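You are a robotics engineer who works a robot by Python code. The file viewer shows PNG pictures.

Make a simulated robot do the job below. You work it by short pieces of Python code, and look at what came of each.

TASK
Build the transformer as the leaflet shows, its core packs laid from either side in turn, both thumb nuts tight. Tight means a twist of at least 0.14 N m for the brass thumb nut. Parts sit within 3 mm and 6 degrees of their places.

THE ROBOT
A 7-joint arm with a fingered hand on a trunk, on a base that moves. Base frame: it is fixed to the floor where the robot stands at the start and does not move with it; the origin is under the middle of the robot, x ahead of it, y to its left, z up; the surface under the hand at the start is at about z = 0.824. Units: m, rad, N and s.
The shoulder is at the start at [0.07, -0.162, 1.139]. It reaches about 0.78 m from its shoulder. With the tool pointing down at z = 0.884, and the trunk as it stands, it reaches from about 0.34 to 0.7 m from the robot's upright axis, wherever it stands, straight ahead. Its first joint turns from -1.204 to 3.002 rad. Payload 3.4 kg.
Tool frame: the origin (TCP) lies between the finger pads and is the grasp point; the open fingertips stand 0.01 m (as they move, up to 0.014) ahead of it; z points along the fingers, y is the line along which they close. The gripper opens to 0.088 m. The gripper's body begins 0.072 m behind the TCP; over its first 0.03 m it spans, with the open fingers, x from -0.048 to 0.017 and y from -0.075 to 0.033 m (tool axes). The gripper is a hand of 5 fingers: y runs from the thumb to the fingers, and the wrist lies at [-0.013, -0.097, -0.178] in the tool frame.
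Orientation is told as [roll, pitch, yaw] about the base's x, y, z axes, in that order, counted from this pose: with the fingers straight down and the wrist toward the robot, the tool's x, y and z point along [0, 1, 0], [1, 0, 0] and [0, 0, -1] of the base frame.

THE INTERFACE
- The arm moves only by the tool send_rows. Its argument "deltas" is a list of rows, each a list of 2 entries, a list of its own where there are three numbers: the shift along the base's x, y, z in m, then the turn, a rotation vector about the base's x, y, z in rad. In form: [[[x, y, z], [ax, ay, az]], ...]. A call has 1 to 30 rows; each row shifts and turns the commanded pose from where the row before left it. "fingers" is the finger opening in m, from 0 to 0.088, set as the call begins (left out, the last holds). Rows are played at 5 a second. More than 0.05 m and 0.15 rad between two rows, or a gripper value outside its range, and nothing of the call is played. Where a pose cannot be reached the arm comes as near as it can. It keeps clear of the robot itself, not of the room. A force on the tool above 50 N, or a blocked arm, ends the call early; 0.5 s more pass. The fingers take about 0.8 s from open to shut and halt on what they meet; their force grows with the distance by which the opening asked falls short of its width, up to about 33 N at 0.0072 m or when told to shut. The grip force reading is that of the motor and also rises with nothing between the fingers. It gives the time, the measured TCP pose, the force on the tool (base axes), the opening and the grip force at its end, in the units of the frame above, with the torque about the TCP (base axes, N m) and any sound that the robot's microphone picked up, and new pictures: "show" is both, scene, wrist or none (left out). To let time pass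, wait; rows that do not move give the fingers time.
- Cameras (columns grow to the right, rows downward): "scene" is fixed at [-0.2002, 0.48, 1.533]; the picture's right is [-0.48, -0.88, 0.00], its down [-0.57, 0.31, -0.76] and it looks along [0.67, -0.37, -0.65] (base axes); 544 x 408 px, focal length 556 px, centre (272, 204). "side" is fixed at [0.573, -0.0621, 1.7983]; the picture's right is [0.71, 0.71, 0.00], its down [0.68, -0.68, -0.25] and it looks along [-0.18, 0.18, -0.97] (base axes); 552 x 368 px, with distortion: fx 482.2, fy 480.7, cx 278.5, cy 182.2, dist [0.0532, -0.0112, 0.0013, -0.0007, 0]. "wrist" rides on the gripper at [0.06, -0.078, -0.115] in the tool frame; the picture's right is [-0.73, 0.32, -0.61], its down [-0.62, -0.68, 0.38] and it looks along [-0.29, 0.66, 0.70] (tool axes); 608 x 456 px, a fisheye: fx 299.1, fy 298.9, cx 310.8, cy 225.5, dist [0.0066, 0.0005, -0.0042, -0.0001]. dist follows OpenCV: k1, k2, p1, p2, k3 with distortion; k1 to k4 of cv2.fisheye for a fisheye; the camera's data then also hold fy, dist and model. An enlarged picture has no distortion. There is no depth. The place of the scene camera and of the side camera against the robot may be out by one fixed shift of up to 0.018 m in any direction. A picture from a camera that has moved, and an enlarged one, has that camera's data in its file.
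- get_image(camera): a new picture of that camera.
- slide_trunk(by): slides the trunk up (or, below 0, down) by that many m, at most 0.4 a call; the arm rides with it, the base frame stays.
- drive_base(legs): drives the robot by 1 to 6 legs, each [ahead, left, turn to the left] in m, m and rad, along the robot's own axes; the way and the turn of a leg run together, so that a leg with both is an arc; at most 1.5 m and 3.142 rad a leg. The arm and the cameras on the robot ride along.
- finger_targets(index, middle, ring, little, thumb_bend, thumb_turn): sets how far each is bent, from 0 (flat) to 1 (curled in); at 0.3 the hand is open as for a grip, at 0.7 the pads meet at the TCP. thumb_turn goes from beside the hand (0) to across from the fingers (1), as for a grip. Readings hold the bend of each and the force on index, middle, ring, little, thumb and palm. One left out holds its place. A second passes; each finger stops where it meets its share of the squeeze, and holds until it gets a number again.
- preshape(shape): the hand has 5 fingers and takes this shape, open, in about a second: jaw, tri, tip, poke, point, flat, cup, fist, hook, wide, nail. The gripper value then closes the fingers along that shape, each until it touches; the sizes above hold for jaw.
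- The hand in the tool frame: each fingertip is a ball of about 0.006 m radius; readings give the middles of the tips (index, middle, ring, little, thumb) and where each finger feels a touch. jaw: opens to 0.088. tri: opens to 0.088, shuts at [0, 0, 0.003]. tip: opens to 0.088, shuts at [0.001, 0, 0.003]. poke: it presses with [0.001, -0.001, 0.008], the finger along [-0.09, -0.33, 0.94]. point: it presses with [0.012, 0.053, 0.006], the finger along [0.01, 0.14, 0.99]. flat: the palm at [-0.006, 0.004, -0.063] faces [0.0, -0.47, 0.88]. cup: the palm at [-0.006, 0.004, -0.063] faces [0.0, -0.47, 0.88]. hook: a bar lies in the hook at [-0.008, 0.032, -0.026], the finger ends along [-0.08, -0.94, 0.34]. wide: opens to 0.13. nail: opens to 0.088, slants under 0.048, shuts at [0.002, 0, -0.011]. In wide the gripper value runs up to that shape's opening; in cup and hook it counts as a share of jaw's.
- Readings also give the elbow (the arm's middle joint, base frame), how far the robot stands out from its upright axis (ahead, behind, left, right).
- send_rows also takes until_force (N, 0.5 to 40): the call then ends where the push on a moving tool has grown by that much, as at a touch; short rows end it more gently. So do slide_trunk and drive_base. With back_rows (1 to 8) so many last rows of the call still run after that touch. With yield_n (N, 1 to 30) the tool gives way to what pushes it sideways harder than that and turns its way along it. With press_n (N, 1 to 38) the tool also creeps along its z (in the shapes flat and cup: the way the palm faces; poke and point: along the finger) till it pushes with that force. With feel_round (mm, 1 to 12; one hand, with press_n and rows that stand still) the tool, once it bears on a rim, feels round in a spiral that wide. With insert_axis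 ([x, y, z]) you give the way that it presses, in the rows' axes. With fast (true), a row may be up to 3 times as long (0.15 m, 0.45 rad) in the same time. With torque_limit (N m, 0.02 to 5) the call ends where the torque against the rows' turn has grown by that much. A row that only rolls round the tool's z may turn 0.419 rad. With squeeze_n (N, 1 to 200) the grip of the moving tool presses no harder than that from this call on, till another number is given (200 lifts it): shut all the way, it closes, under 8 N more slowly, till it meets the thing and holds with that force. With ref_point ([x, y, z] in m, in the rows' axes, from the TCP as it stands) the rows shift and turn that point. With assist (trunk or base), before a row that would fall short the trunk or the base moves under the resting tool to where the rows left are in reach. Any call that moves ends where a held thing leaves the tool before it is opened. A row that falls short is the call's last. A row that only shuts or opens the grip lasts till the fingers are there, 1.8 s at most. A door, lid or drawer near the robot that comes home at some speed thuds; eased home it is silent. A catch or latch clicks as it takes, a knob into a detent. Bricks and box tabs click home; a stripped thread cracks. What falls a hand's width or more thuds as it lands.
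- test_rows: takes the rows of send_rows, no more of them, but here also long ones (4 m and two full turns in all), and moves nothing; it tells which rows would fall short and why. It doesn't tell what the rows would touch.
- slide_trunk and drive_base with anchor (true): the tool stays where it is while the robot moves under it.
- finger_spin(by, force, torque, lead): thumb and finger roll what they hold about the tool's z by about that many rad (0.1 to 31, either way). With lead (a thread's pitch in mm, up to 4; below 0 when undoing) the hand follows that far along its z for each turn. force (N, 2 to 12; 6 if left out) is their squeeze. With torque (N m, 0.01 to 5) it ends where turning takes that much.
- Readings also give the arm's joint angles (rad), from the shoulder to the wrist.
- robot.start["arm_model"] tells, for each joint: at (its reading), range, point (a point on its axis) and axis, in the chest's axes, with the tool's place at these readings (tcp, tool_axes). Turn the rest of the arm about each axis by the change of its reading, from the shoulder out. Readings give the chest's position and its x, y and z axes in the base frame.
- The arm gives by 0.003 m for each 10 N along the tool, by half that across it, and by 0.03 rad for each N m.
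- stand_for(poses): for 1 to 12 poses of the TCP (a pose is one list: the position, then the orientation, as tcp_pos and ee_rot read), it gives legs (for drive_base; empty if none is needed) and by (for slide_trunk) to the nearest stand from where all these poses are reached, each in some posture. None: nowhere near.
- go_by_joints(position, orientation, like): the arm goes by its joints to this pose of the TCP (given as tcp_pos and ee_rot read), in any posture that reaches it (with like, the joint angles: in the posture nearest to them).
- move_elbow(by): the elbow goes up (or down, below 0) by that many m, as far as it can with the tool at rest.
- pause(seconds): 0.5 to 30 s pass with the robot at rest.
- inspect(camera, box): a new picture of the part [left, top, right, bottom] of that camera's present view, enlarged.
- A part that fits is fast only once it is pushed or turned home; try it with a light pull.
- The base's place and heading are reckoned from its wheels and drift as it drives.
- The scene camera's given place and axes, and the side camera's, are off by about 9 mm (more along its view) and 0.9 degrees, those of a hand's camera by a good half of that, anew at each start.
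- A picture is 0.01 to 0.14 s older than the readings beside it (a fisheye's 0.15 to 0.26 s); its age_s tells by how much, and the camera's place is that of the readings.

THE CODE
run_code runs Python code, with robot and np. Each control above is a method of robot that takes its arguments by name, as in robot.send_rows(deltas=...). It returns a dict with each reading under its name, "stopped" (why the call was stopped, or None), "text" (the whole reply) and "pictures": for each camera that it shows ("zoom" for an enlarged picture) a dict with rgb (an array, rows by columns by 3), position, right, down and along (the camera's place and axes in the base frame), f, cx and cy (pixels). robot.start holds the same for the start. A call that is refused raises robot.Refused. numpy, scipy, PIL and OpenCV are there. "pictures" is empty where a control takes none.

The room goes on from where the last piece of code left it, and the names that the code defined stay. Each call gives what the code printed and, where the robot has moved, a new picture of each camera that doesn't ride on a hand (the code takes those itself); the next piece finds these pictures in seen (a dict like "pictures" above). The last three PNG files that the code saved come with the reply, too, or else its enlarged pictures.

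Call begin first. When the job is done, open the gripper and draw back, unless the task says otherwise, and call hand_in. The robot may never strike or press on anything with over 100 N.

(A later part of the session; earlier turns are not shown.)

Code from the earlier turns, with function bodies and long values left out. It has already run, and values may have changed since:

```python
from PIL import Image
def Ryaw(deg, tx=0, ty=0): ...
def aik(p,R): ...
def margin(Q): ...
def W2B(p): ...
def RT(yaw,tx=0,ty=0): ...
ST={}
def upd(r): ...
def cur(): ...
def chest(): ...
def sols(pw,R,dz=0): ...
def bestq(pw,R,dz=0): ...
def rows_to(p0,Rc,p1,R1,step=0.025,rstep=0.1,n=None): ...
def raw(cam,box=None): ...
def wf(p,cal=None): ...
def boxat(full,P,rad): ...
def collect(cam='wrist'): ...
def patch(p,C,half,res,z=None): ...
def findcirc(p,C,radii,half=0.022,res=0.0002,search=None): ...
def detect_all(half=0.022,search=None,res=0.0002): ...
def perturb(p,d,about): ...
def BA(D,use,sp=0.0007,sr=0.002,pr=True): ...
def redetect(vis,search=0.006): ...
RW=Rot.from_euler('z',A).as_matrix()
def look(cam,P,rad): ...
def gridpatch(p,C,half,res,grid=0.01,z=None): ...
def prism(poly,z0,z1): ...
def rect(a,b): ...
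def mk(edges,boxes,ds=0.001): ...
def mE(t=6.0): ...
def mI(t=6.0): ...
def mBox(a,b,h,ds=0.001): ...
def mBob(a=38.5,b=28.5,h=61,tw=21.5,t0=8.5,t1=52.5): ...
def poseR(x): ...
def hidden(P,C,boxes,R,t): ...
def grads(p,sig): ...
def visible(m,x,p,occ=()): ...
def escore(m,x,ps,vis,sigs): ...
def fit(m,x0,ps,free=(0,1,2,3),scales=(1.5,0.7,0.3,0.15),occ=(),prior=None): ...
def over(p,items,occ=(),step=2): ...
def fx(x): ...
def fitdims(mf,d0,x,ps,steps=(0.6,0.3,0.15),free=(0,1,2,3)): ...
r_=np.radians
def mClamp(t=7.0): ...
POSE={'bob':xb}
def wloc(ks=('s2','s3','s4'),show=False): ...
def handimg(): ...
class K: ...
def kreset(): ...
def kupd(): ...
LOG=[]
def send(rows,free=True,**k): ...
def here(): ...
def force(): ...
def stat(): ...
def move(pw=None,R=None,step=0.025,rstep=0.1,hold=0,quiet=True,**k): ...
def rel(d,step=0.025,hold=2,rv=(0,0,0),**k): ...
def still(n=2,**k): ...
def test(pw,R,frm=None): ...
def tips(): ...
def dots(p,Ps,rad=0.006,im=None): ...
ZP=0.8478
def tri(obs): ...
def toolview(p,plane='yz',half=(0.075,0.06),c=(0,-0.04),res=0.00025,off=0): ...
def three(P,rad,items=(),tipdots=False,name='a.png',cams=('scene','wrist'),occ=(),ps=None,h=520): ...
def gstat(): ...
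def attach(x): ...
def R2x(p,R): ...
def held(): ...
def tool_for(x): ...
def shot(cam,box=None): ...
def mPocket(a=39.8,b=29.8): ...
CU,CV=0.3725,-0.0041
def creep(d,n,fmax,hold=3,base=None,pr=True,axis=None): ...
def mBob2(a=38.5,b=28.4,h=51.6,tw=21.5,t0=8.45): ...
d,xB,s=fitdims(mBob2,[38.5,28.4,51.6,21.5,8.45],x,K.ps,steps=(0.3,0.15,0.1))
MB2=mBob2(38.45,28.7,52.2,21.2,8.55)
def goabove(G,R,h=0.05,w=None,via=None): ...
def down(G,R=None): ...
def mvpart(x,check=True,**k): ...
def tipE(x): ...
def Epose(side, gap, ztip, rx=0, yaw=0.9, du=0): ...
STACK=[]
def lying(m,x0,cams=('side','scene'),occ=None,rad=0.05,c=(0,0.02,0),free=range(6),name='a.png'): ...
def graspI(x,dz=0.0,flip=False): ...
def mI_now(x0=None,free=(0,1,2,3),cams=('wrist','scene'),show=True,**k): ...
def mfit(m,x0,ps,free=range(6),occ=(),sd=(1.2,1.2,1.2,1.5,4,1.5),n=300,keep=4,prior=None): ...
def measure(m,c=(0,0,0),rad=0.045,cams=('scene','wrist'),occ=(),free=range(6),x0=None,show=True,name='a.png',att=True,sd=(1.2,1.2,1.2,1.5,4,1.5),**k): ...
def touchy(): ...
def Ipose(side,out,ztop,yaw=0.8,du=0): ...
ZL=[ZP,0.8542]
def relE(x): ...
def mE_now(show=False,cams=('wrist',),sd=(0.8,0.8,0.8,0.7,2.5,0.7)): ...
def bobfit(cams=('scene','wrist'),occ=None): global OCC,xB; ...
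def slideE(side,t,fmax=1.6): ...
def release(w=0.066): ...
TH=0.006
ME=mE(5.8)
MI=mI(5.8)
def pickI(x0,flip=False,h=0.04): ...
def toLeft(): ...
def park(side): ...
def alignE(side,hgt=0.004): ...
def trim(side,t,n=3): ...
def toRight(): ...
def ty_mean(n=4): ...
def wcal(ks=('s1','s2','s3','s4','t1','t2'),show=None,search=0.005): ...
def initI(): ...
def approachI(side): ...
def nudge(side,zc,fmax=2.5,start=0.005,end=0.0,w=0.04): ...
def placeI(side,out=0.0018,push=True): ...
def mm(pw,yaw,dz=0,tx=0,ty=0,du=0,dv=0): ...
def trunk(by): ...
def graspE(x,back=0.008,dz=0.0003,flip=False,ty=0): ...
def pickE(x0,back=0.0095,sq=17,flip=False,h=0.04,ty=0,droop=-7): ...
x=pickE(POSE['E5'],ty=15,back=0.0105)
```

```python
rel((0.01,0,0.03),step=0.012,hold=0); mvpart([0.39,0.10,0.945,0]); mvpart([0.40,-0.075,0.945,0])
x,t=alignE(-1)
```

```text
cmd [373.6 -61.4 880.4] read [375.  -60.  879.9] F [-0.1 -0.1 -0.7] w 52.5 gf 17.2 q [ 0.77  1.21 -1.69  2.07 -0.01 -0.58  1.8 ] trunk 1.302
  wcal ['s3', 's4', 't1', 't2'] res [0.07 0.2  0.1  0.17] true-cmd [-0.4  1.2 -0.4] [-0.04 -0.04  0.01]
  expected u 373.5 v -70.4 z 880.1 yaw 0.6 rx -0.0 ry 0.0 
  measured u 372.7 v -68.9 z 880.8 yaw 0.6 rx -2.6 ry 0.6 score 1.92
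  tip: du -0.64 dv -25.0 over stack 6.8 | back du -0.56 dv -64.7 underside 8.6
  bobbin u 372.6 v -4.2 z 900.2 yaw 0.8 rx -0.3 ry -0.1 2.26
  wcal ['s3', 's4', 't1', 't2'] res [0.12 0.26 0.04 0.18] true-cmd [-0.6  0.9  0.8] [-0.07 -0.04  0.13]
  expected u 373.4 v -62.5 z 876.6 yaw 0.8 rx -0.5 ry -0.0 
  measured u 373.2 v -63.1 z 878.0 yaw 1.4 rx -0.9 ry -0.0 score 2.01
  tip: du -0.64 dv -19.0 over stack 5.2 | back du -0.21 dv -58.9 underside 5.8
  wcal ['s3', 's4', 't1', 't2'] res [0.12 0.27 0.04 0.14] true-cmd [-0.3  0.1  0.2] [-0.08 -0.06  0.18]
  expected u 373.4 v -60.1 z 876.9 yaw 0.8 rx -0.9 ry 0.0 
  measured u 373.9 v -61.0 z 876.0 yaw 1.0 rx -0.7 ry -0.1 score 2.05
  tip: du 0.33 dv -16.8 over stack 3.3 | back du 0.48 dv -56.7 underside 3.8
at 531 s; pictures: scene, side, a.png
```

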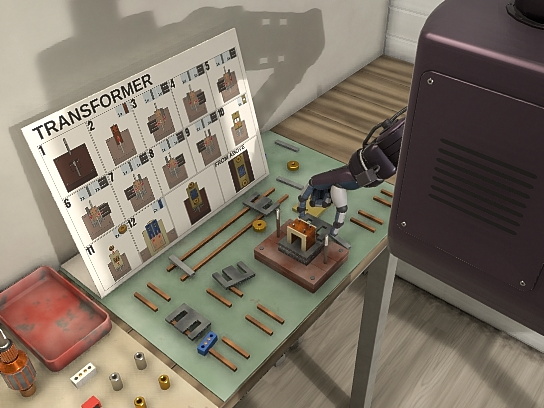

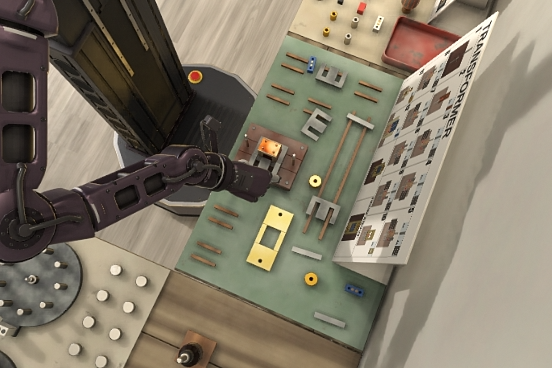

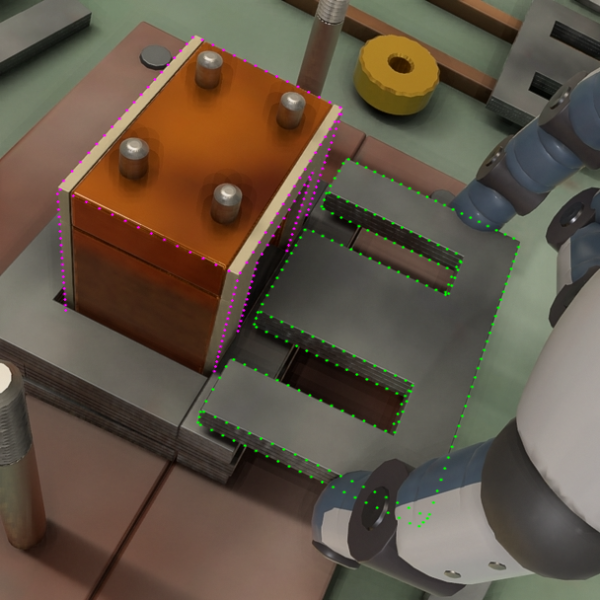

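```python
def finishE(side):
    creep((0,0,-0.0007),6,1.0,hold=4); release(); park(side)
    cams=('side','scene') if side>0 else ('side','scene','wrist')
    if side<0: wcal()
    x=lying(ME,[CU,CV+side*0.025,ZL[-1]+TH,r_(0.6+(180 if side>0 else 0)),0,0],cams=cams); relE(x); return x
rel((-0.0002,0,0),hold=0)
ok=slideE(-1,t); print(ok,fx(held()))
if ok: x=finishE(-1)
```

```text
[374.3 -50.  875.4] dF [-0.1 -0.8 -0.9] ff [16.6, 16.5]
    [374.3 -48.  875.4] dF [ 0.2 -1.  -0.6] ff [16.4, 16.4]
    [374.3 -46.  875.4] dF [-0.  -1.  -0.6] ff [16.6, 16.6]
    [374.2 -42.3 875.4] dF [ 0.2 -0.3  0.1] ff [16.6, 16.5]
    [374.2 -38.6 875.4] dF [ 0.1 -0.1  0.2] ff [16.6, 16.6]
    [374.1 -34.9 875.4] dF [ 0.2  0.2 -0.3] ff [16.6, 16.6]
    [374.1 -31.2 875.4] dF [-0.   0.2 -0.1] ff [16.7, 16.4]
    [374.  -27.5 875.4] dF [ 0.4 -0.   0.1] ff [16.0, 16.0]
    [374.  -23.8 875.4] dF [-0.1  0.2  0.2] ff [16.1, 16.2]
    [373.9 -20.1 875.4] dF [0.2 0.2 0.1] ff [16.1, 16.1]
True u 373.3 v -29.0 z 876.0 yaw 1.0 rx -0.7 ry -0.1
    [373.9 -20.1 874.7] dF [-0.3  0.1 -0.1] ff [16.0, 16.1]
    [373.9 -20.1 874. ] dF [-0.3 -0.3  0. ] ff [16.1, 16.2]
    [373.9 -20.1 873.3] dF [-0.7 -0.2  0.3] ff [15.7, 16.8]
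    [373.9 -20.1 872.6] dF [0.2 0.1 0.3] ff [17.2, 17.0]
    [373.9 -20.1 871.9] dF [0.5 0.3 2.8] ff [17.1, 17.2]
w 64.7 gf 0.1 ff [0.0, 0.0, 0.0, 0.0, 0.1, 0.0] tips [[-0.3, 39.4, 2.6], [0.6, -39.9, 3.2]] touch None F [-0.04  0.01 -0.08]
cmd [ 420.2 -120.1  960.1] read [ 421.9 -121.   960.9] F [-0.  0.  0.] w 64.7 gf 0.1 q [ 1.26  1.33 -1.85  2.11  0.65 -0.61  0.86] trunk 1.299
  wcal ['s1', 's2', 's3', 's4', 't1', 't2'] res [0.11 0.28 0.11 0.08 0.09 0.05] true-cmd [-0.3 -0.9  1. ] [-0.12 -0.09  0.27]
  expected u 372.5 v -29.1 z 872.2 yaw 0.6 rx 0.0 ry 0.0 
  measured u 372.3 v -29.9 z 872.7 yaw 0.6 rx -0.9 ry -0.1 score 1.86
  tip: du -0.61 dv 14.3 over stack -0.1 | back du -0.70 dv -25.7 underside 0.5
at 553 s; pictures: scene, side, a.png
```

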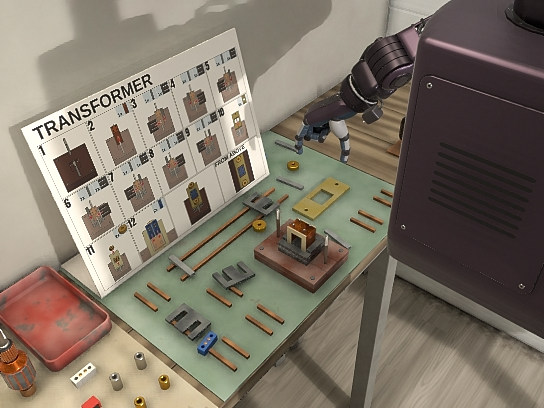

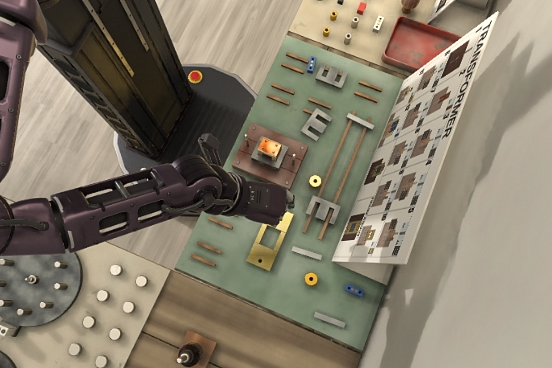

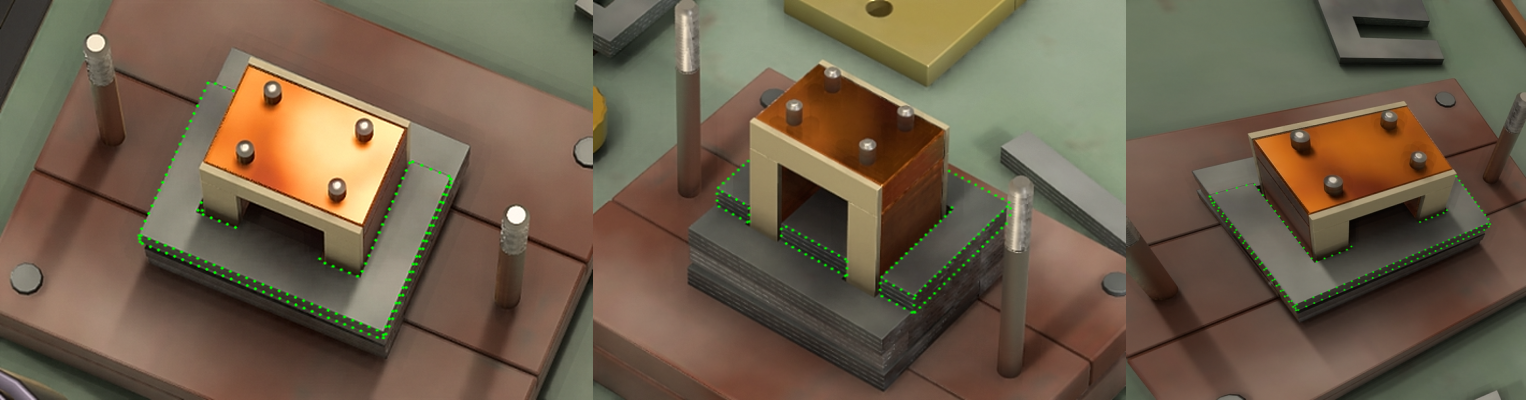

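```python
STACK.append((ME,x)); ZL.append(0.8723); OCC=[(MB2,xB)]+STACK
move((0.44,0.0,0.97),RT(10))
x=pickI(POSE['I7'])
rel((0,0,0.06),step=0.015,hold=0); toLeft(); x=approachI(1)
```

```text
cmd [515.  142.1 837. ] read [515.1 142.3 836.6] F [-0.3 -0.   0.1] w 69.5 gf 0.0 q [ 1.12  0.21 -1.97  1.41  0.42 -1.1   1.83] trunk 1.299
  expected u 514.5 v 142.1 z 836.9 yaw -5.3 rx 0.0 ry 0.0 
  measured u 515.4 v 141.3 z 837.4 yaw -5.3 rx 0.0 ry 0.0 score 1.86
  adjust [ 0.9 -0.8  0.4]
w 58.5 gf 8.6 ff [6.3, 0.0, 0.1, 0.2, 6.4, 0.0] tips [[0.2, 35.4, 4.3], [-0.3, -33.2, 3.1]] touch [[-0.0002, 0.0308, 0.0039], None, None, None, [-0.0008, -0.0293, 0.0021]] F [0.   0.01 0.1 ]
w 58.5 gf 7.8 ff [6.3, 0.0, 0.1, 0.0, 6.2, 0.1] tips [[0.2, 35.4, 4.3], [-0.3, -33.2, 3.1]] touch [[-0.0002, 0.0311, 0.004], None, None, None, [-0.0001, -0.0286, 0.0029]] F [-0.06  0.03 -0.56]
  expected u 515.3 v 141.3 z 849.4 yaw -5.3 rx 0.0 ry 0.0 
  measured u 515.5 v 142.3 z 849.9 yaw -5.5 rx 0.9 ry -0.2 score 1.25
[ 0.0008 -0.0002 -0.0006]
cmd [371.7  34.8 876.7] read [370.4  35.6 876.4] F [-0.  -0.  -0.7] w 57.6 gf 7.5 q [ 1.33  0.38 -2.14  1.43  2.02 -1.25 -2.32] trunk 1.307
  touch y [1.1 1.  1.1] tips y [1.3 1.3 1.6]
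  wcal ['s1', 's2', 's3', 's4', 't1', 't2'] res [0.34 0.32 0.04 0.1  0.18 0.16] true-cmd [-1.   2.3 -0.4] [ 0.08  0.01 -0.02]
  expected u 369.6 v 37.1 z 876.5 yaw -179.0 rx -0.9 ry 0.2 
  measured u 369.2 v 37.0 z 876.3 yaw -178.9 rx -1.0 ry 0.6 score 1.44
[-0.0022  0.0025  0.0004]
at 580 s; pictures: scene, side, a.png, b.png
```

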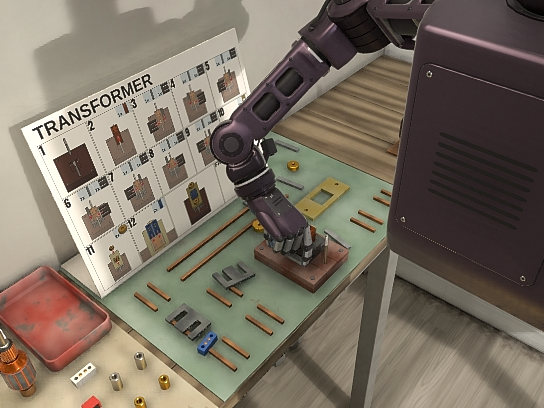

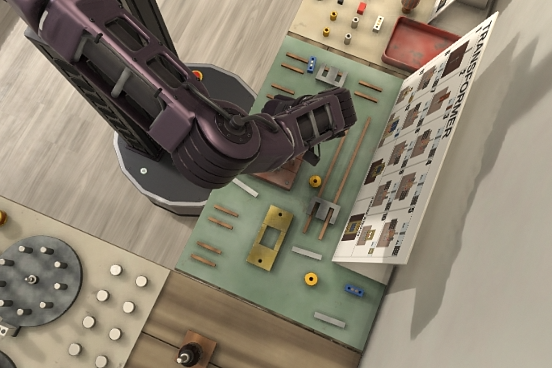

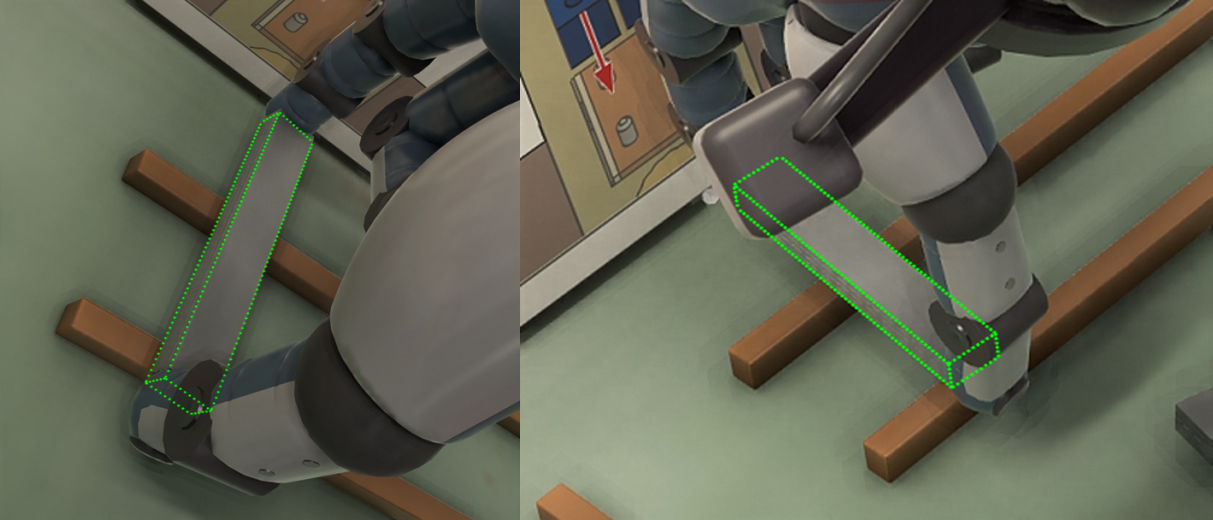

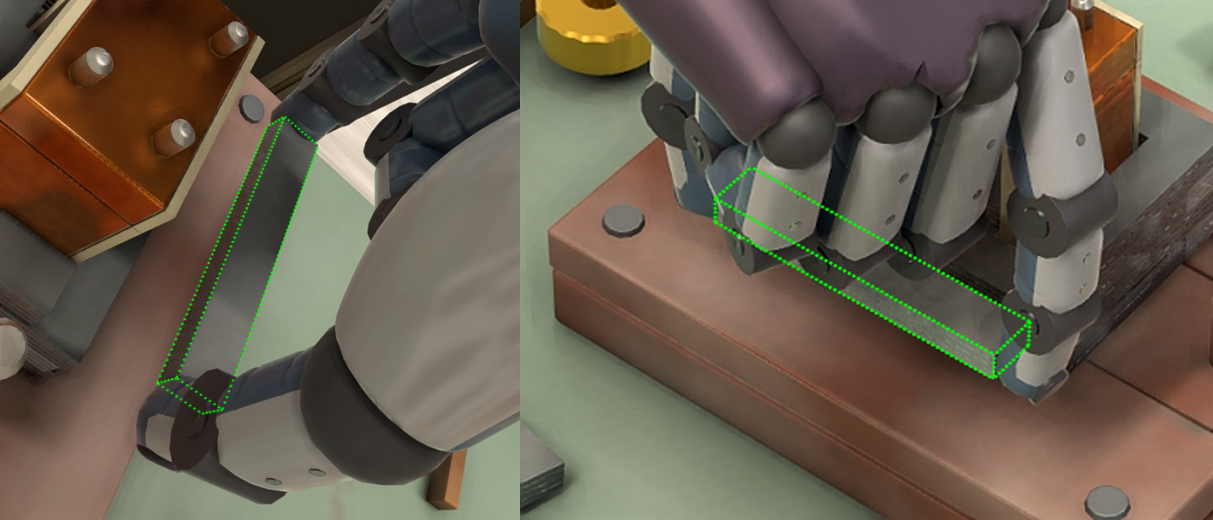

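```python
x=placeI(1,0.0013)
```

```text
[374.6  15.  875.4] dF [-0.2  0.1 -0. ] ff [6.3, 6.3]
    [374.6  15.  874.7] dF [-0.3  0.  -0.1] ff [6.5, 6.5]
    [374.6  15.  874. ] dF [-0.1 -0.  -0.2] ff [6.5, 6.5]
    [374.6  15.  873.3] dF [-0.1 -0.1 -0.3] ff [6.4, 6.5]
    [374.6  15.  872.6] dF [-0.3  0.1  0.1] ff [6.6, 6.5]
    [374.6  15.  871.9] dF [ 0.  -0.   0.2] ff [6.6, 6.5]
    [374.6  15.  871.2] dF [ 0.1 -0.1  2.5] ff [6.8, 6.5]
u 372.1 v 17.2 z 870.8 yaw -179.2 rx -0.0 ry 0.0
w 63.8 gf 0.0 ff [0.1, 0.1, 0.0, 0.0, 0.0, 0.1] tips [[0.0, 39.2, 3.1], [0.0, -38.8, 2.0]] touch None F [-0.05  0.31  0.19]
  wcal ['s1', 's2', 's4', 't1', 't2'] res [0.28 0.36 0.11 0.14 0.15] true-cmd [-0.6  1.2  0.3] [-0.04 -0.04 -0.08]
    [371.   30.7 872. ] dF [-0.4 -0.4 -0.3] ff [0.1, 0.1]
    [371.   29.6 872. ] dF [-0.2 -0.6 -0.3] ff [0.0, 0.1]
    [371.   28.6 872. ] dF [-0.2 -0.4 -0.3] ff [0.0, 0.0]
    [371.   27.5 872. ] dF [-0.3 -0.3 -0. ] ff [0.0, 0.0]
    [371.   26.5 872. ] dF [ 0.  -0.2 -0.1] ff [0.0, 0.1]
    [371.   25.5 872. ] dF [0.3 1.4 0.2] ff [0.8, 0.7]
ball at [0.3717 0.0254 0.869 ]
cmd [420. 100. 980.] read [419.8 100.1 979.5] F [ 0.3 -0.4  0.2] w 40.3 gf 0.0 q [ 1.36  0.75 -1.82  2.22  0.64 -0.95  1.04] trunk 1.282
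  expected u 372.2 v 15.9 z 872.3 yaw 180.8 rx 0.0 ry 0.0 
  measured u 372.8 v 15.1 z 872.1 yaw 180.1 rx 0.6 ry 0.1 score 2.01
at 615 s; pictures: scene, side, a.png
```

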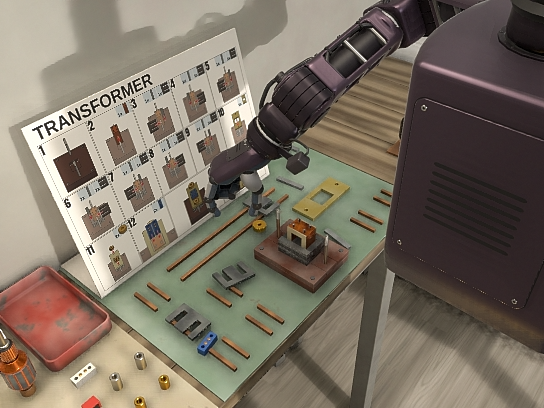

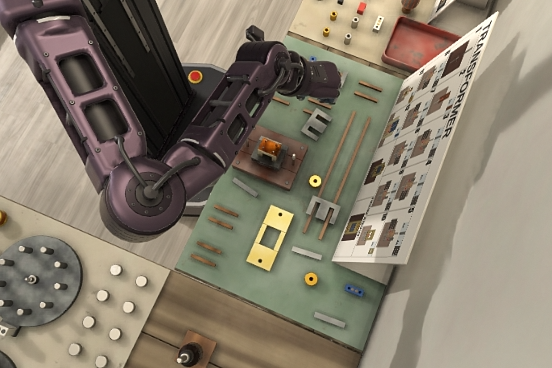

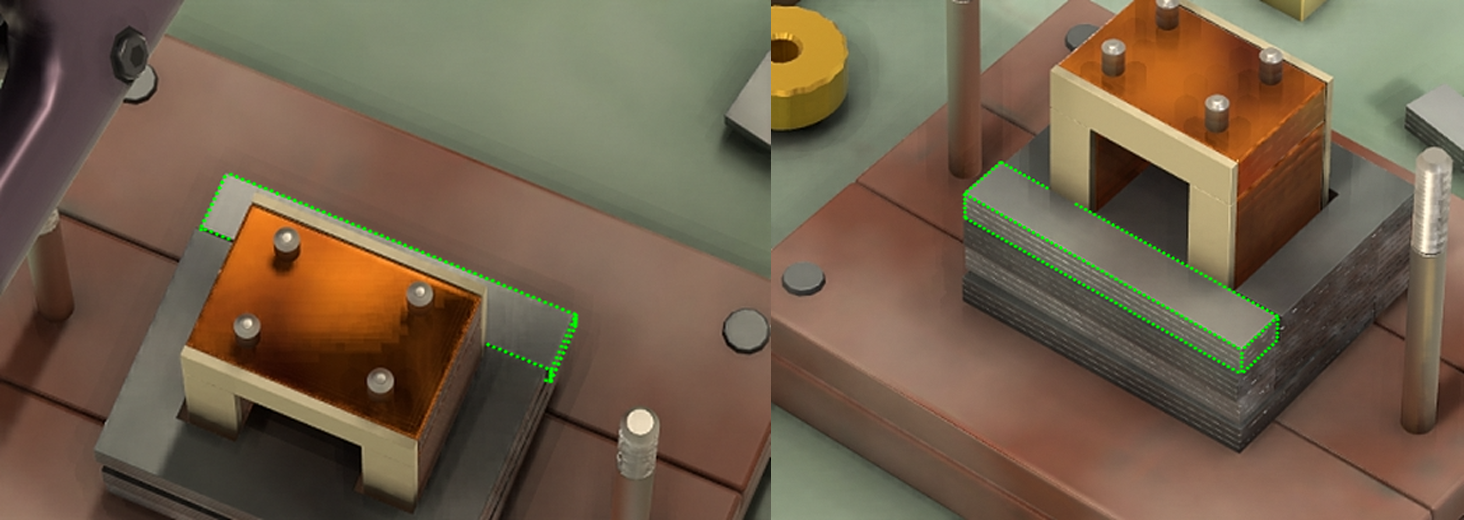

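```python
STACK.append((MI,x)); OCC=[(MB2,xB)]+STACK
move((0.40,0.14,1.06),RT(70),hold=2)
p=look('side',(0.40,-0.16,0.83),0.14); Image.fromarray(gridpatch(p,(0.40,-0.16,0.8312),0.12,0.00025,0.02)).save('a.png')
POSE['I1']=measure(MI,(0,0,0),0.045,cams=('side','scene'),x0=POSE['I1'],free=(0,1,2,3),att=False,name='b.png',occ=[(mBox(128,104,23),np.array([CU,CV,ZP,0,0,0]))])
```

```text
expected u 351.9 v -81.6 z 830.2 yaw -12.3 rx 0.0 ry 0.0 
  measured u 350.7 v -82.2 z 830.2 yaw -11.7 rx 0.0 ry 0.0 score 1.96
at 616 s; pictures: scene, side, a.png, b.png
```

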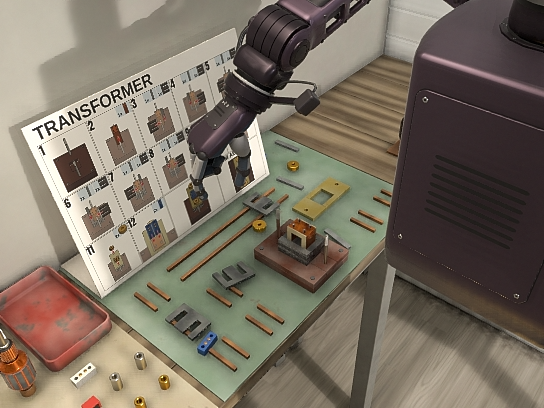

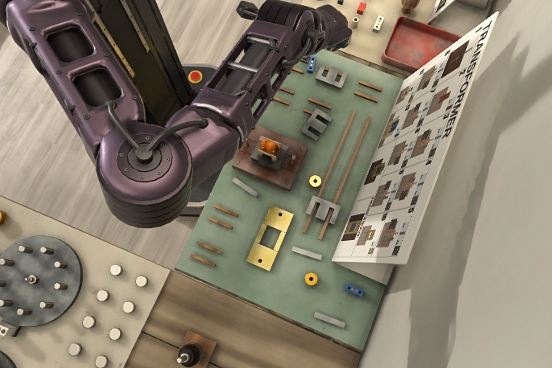

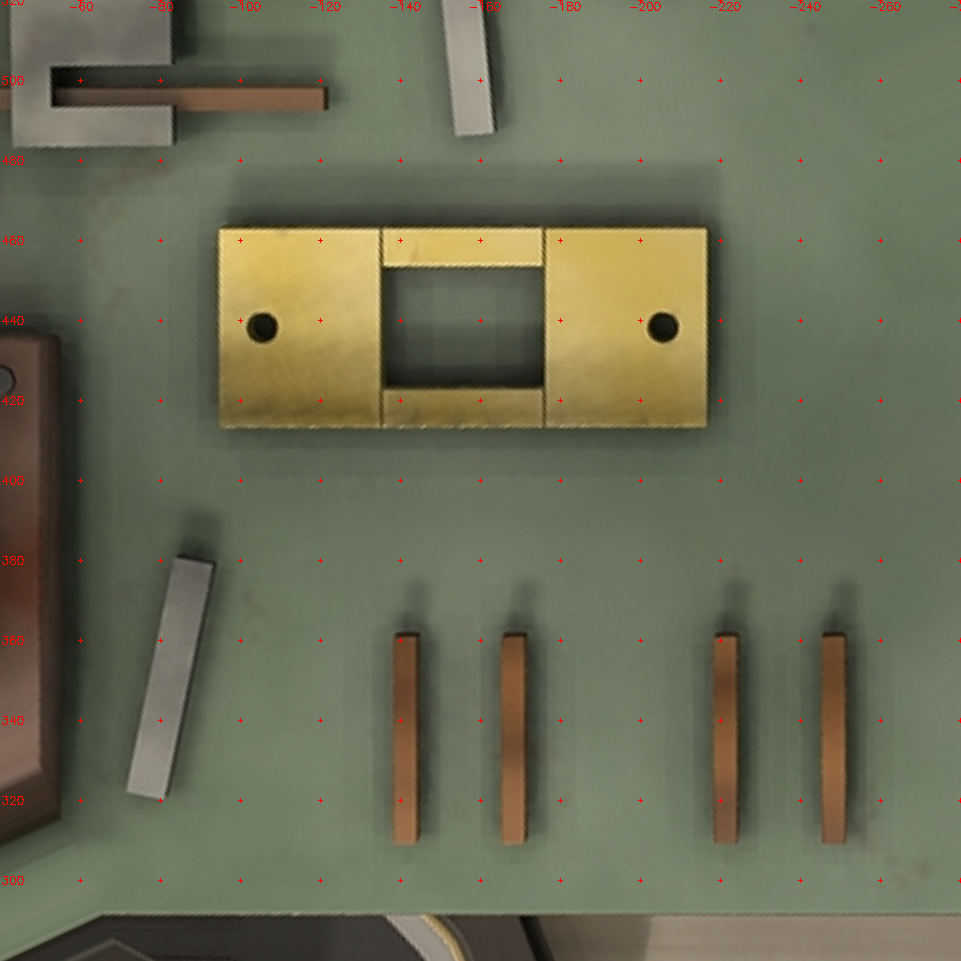

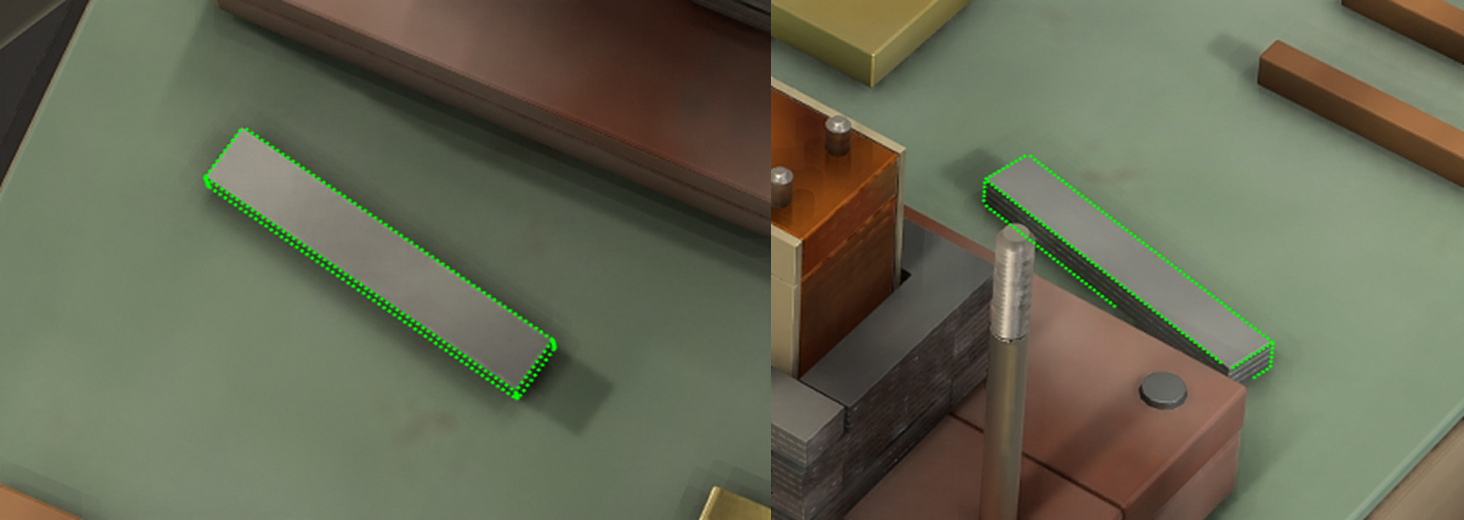

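```python
move((0.45,0.0,1.0),RT(20),fingers=0.069)
x=pickE(POSE['E3'],back=0.018,flip=True,sq=14,droop=0)
rel((0,0,0.03),step=0.01,hold=0); mvpart([0.47,-0.10,0.90,r_(180)]); mvpart([0.3353,-0.135,0.88,r_(180)])
mvpart([0.3353,-0.135,0.843,r_(180)],step=0.01,hold=4)
x=measure(ME,(0,0.02,0),0.045,cams=('wrist','scene'),name='b.png')
```

```text
cmd [514.3 -61.9 837.6] read [513.5 -60.4 837.4] F [ 0.  -0.2 -0.1] w 70.9 gf 0.0 q [ 1.02  0.79 -1.79  1.57  0.32 -0.74  1.46] trunk 1.3
  expected u 513.7 v -44.0 z 837.3 yaw 180.8 rx 0.0 ry 0.0 
  measured u 514.8 v -44.4 z 837.4 yaw 180.9 rx 0.0 ry 0.0 score 1.39
  adjust [ 1.2 -0.4  0.1]
w 53.5 gf 13.9 ff [13.5, 0.0, 0.0, 0.0, 13.4, 0.0] tips [[0.8, 33.1, 2.5], [0.6, -33.9, 1.5]] touch [[0.0008, 0.0297, 0.0032], None, None, None, [-0.0002, -0.03, 0.0018]] F [-0.15  0.02  0.03]
w 53.5 gf 13.5 ff [13.4, 0.1, 0.0, 0.0, 13.5, 0.0] tips [[0.8, 33.1, 2.5], [0.6, -33.9, 1.5]] touch [[0.0012, 0.03, 0.0028], None, None, None, [-0.0002, -0.03, 0.002]] F [ 0.08  0.1  -0.87]
  expected u 514.9 v -44.3 z 851.5 yaw -179.1 rx 0.0 ry 0.0 
  measured u 515.4 v -44.0 z 852.0 yaw -178.9 rx -1.8 ry 0.5 score 1.32
[ 0.018   0.0005 -0.0004]
  expected u 335.2 v -135.0 z 842.9 yaw 180.0 rx 0.0 ry 0.0 
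  measured u 335.6 v -135.6 z 841.9 yaw 179.0 rx 0.7 ry -0.2 score 1.35
at 637 s; pictures: scene, side, a.png, b.png
```

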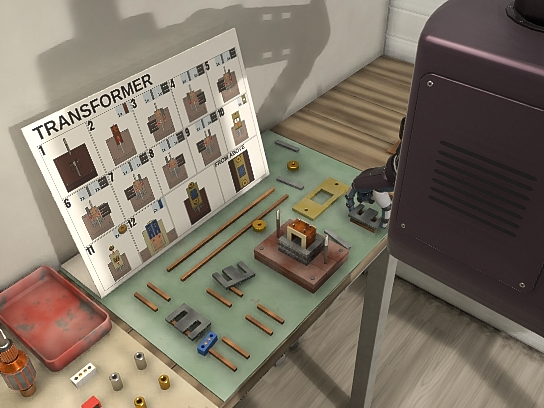

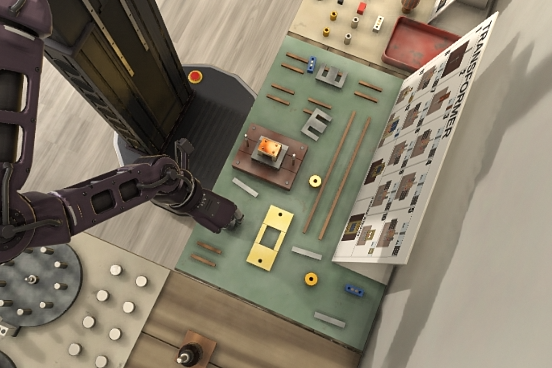

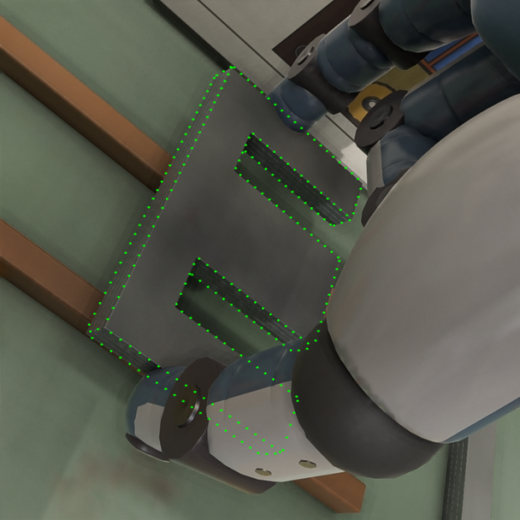

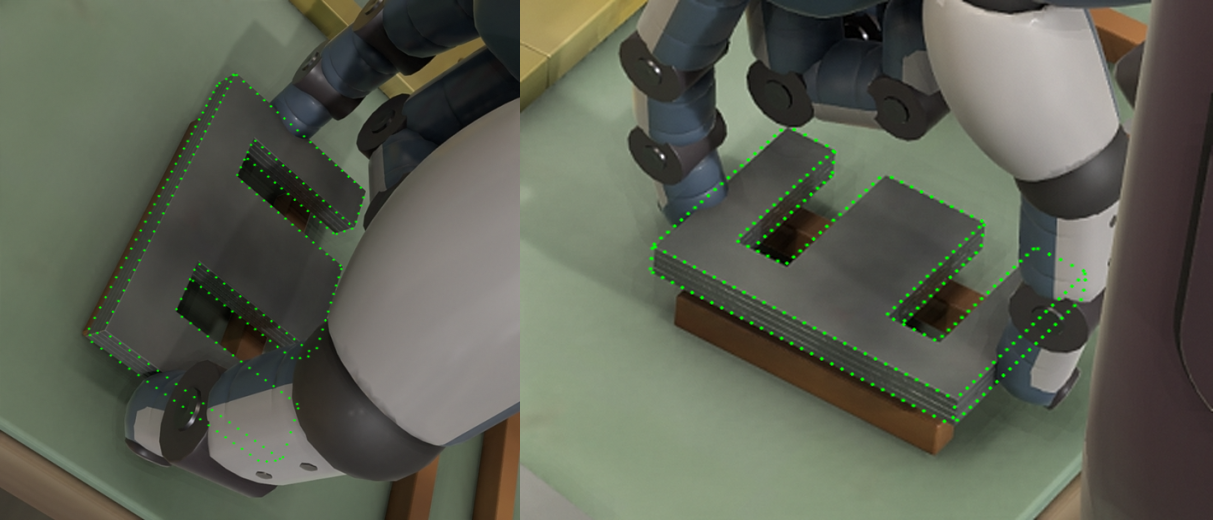

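```python
rel((0,0,-0.002),hold=4); creep((0,0,-0.0008),6,1.0,hold=3); xs=held(); release(0.069)
rel((0,0,0.04),step=0.01,hold=0); move((0.36,-0.15,0.95),RT(40)); move((0.35,-0.14,0.95),RT(110)); move((0.335,-0.145,0.93),RT(170),hold=3,quiet=False)
xs[2]=0.8373; xs[4:]=0
xs=measure(ME,(0,0.02,0),0.045,cams=('wrist','scene'),x0=xs,free=(0,1,3),att=False,name='b.png')
x=pickE(xs,back=0.0105)
```

```text
[ 334.6 -153.1  840.3] dF [-0.3  0.2 -0.1] ff [12.5, 12.5]
    [ 334.6 -153.1  839.5] dF [ 0.2 -0.   0.2] ff [12.7, 12.6]
    [ 334.6 -153.1  838.7] dF [-0.4 -0.3  0.7] ff [12.7, 12.7]
    [ 334.6 -153.1  837.9] dF [-0.5  0.3  0.3] ff [13.4, 13.3]
    [ 334.6 -153.1  837.1] dF [-0.6 -0.5  2.1] ff [13.0, 13.2]
w 68.9 gf 0.0 ff [0.1, 0.0, 0.0, 0.1, 0.0, 0.0] tips [[0.3, 41.2, 3.1], [-0.4, -40.9, 3.5]] touch None F [-0.05  0.19 -0.03]
cmd [ 335.  -145.1  930. ] read [ 334.8 -146.2  929.6] F [-0.   0.  -0.4] w 68.9 gf 0.1 q [ 1.51  0.96 -2.18  1.69  1.96 -1.36 -2.44] trunk 1.3
  expected u 335.5 v -135.7 z 837.3 yaw 179.0 rx 0.0 ry 0.0 
  measured u 334.3 v -135.6 z 837.3 yaw 179.6 rx 0.0 ry 0.0 score 1.38
cmd [ 333.8 -146.1  837.7] read [ 334.2 -146.1  838.7] F [-0.1 -0.  -0.2] w 70.7 gf 0.1 q [ 1.29  0.78 -2.21  1.45  1.87 -1.24 -2.62] trunk 1.298
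  expected u 334.3 v -135.6 z 837.3 yaw 179.6 rx 0.0 ry 0.0 
  measured u 334.2 v -135.7 z 837.1 yaw 179.8 rx 0.0 ry 0.0 score 1.87
w 52.1 gf 17.4 ff [16.7, 0.0, 0.0, 0.0, 16.7, 0.0] tips [[-0.8, 31.5, 3.5], [-1.2, -34.9, 0.7]] touch [[-0.0012, 0.0277, 0.0032], None, None, None, [-0.0006, -0.0311, 0.0023]] F [-0.01  0.03  0.01]
w 52.1 gf 17.1 ff [17.1, 0.0, 0.0, 0.0, 17.0, 0.0] tips [[-0.8, 31.5, 3.5], [-1.2, -34.9, 0.7]] touch [[-0.001, 0.028, 0.0034], None, None, None, [-0.0002, -0.0325, 0.0016]] F [ 0.05 -0.05 -0.89]
  expected u 334.2 v -135.7 z 851.1 yaw 179.8 rx -7.0 ry 0.0 
  measured u 334.9 v -135.3 z 851.9 yaw 179.5 rx -4.4 ry 0.1 score 1.8
[-0.0109 -0.0011 -0.0002]
at 665 s; pictures: scene, side, b.png, a.png
```

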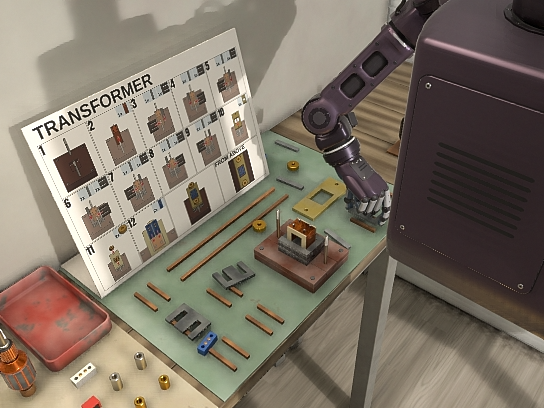

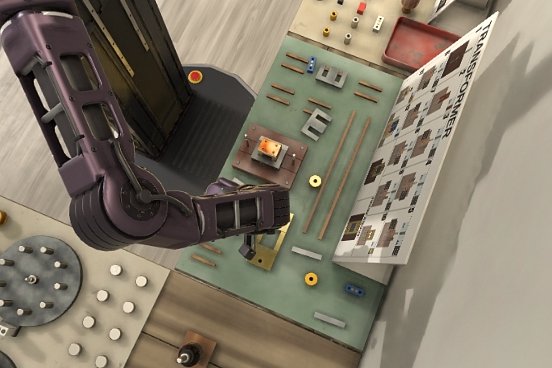

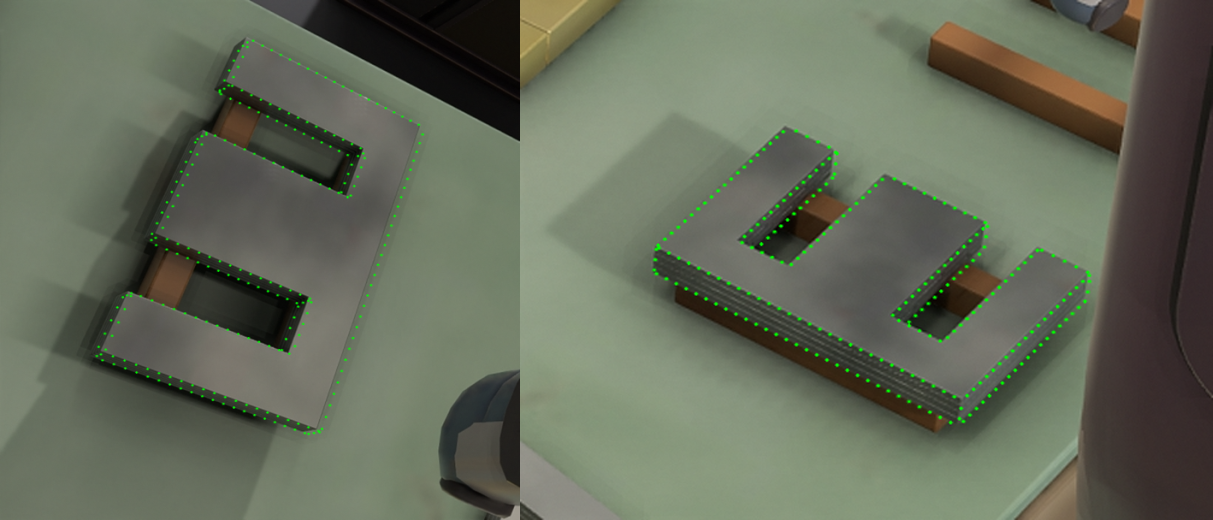

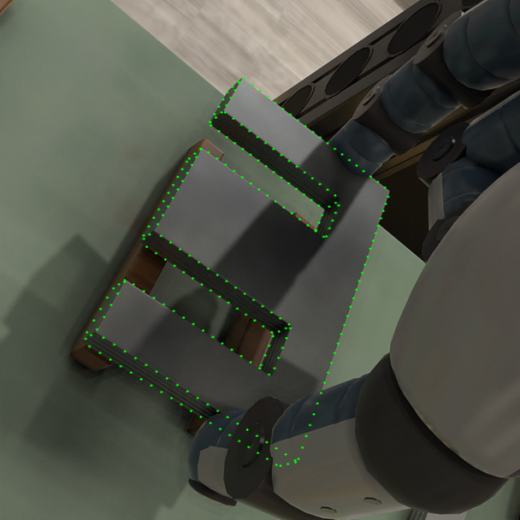

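```python
rel((0,0,0.03),step=0.01,hold=0); mvpart([0.345,-0.12,0.945,r_(175)]); mvpart([0.365,0.07,0.945,r_(175)])
x,t=alignE(1); t=trim(1,t)
```

```text
cmd [371.   51.2 887. ] read [371.8  51.3 887.7] F [ 0.2 -0.3 -0.6] w 51.5 gf 17.2 q [ 1.39  0.29 -2.19  1.42  2.07 -1.28 -2.22] trunk 1.303
  wcal ['s1', 's2', 's4', 't1', 't2'] res [0.33 0.37 0.03 0.25 0.15] true-cmd [ 0.5  0.9 -0.3] [ 0.    0.07 -0.08]
  expected u 371.8 v 62.1 z 886.4 yaw -179.2 rx 0.0 ry 0.0 
  measured u 372.2 v 63.4 z 886.3 yaw -178.5 rx -1.7 ry -0.2 score 1.75
  tip: du 0.91 dv 27.8 over stack 6.8 | back du 0.41 dv 67.6 underside 8.0
  bobbin u 372.5 v -4.2 z 900.2 yaw 0.1 rx -0.3 ry -0.1 1.64
  wcal ['s1', 's2', 's4', 't1', 't2'] res [0.36 0.36 0.07 0.21 0.12] true-cmd [-0.1  0.3  0.1] [0.03 0.02 0.01]
  expected u 372.4 v 54.1 z 882.6 yaw -179.9 rx -0.5 ry -0.0 
  measured u 371.8 v 53.5 z 883.2 yaw -179.7 rx -1.2 ry 0.3 score 1.87
  tip: du -0.44 dv 17.9 over stack 4.1 | back du -0.60 dv 57.7 underside 4.9
  wcal ['s1', 's2', 's4', 't1', 't2'] res [0.25 0.42 0.01 0.25 0.19] true-cmd [-0.4  0.1 -0.1] [-0.1   0.11 -0.23]
  expected u 372.3 v 51.8 z 883.1 yaw -179.9 rx -1.2 ry -0.0 
  measured u 372.1 v 51.6 z 882.7 yaw -180.2 rx -1.0 ry -0.2 score 1.81
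  tip: du -0.60 dv 16.0 over stack 3.7 | back du -0.37 dv 55.9 underside 4.4
  wcal ['s1', 's2', 's4', 't1', 't2'] res [0.27 0.41 0.01 0.25 0.18] true-cmd [-0.1  0.3  0.4] [-0.11  0.11 -0.21]
  expected u 372.6 v 51.3 z 882.7 yaw 179.8 rx -1.0 ry -0.2 
  measured u 373.0 v 51.1 z 883.0 yaw 179.1 rx -0.6 ry -0.3 score 1.84
  tip: du -0.14 dv 15.4 over stack 4.3 | back du 0.58 dv 55.3 underside 4.7
at 677 s; pictures: scene, side, a.png
```

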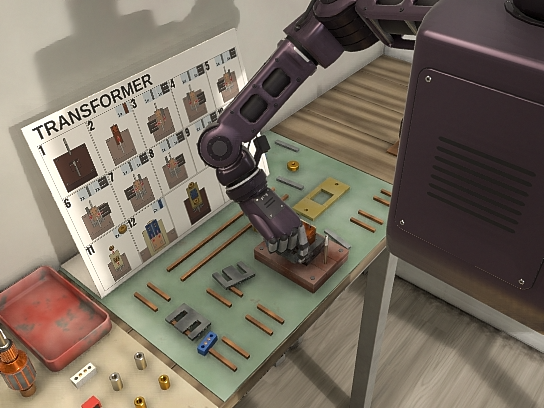

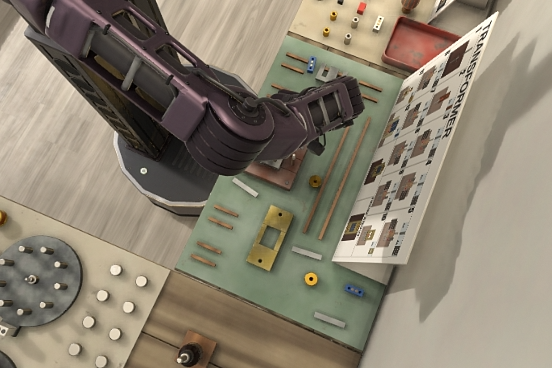

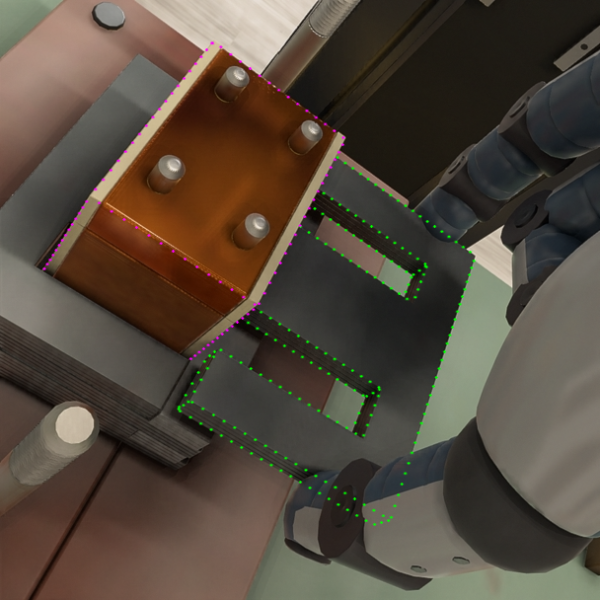

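```python
ok=slideE(1,t); print(ok,fx(held()))
if ok: x=finishE(1)
```

```text
[372.   37.9 883.4] dF [ 0.1 -0.4  0.2] ff [16.5, 16.5]
    [372.   35.9 883.4] dF [-0.2 -0.1  0.3] ff [16.7, 16.6]
    [372.   33.9 883.4] dF [-0.6 -0.   0.1] ff [16.9, 16.4]
    [372.   30.4 883.4] dF [-0.   0.3  0. ] ff [17.1, 16.5]
    [372.   26.9 883.4] dF [ 0.3 -0.1  0.2] ff [17.0, 16.5]
    [372.   23.4 883.4] dF [ 0.5  0.  -0.2] ff [17.0, 16.7]
    [372.   19.9 883.4] dF [ 0.3  0.1 -0.2] ff [16.9, 16.7]
    [372.   16.4 883.4] dF [ 0.4  0.5 -0.2] ff [16.8, 16.7]
    [372.   12.9 883.4] dF [-0.7  0.3 -0.2] ff [17.4, 16.2]
    [372.    9.4 883.4] dF [-0.1 -0.1  0.2] ff [17.1, 16.4]
True u 373.1 v 20.6 z 883.0 yaw 179.1 rx -0.6 ry -0.3
    [372.    9.4 882.7] dF [ 0.   0.1 -0.1] ff [17.3, 16.6]
    [372.    9.4 882. ] dF [-0.  -0.2 -0.1] ff [17.3, 16.6]
    [372.    9.4 881.3] dF [ 0.5  0.1 -0.2] ff [17.1, 17.0]
    [372.    9.4 880.6] dF [ 0.6  0.1 -0.4] ff [17.1, 16.8]
    [372.    9.4 879.9] dF [ 0.4 -0.2  0.2] ff [17.2, 16.7]
    [372.    9.4 879.2] dF [-0.1  0.6 -0.2] ff [17.4, 16.6]
w 64.4 gf 0.0 ff [0.0, 0.1, 0.0, 0.0, 0.1, 0.0] tips [[0.1, 38.5, 2.5], [0.7, -39.5, 2.5]] touch None F [ 0.03  0.1  -0.3 ]
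cmd [420.2  99.9 980. ] read [422.2  99.3 979.9] F [ 0.3 -0.4  0.4] w 64.4 gf 0.0 q [ 1.38  0.75 -1.83  2.22  0.65 -0.96  1.05] trunk 1.276
  expected u 372.5 v 20.9 z 878.3 yaw 180.6 rx 0.0 ry 0.0 
  measured u 373.2 v 20.2 z 878.2 yaw 179.6 rx 0.7 ry 0.2 score 1.67
  tip: du 0.41 dv -15.6 over stack 0.4 | back du 0.76 dv 24.4 underside -0.1
at 705 s; pictures: scene, side, a.png
```

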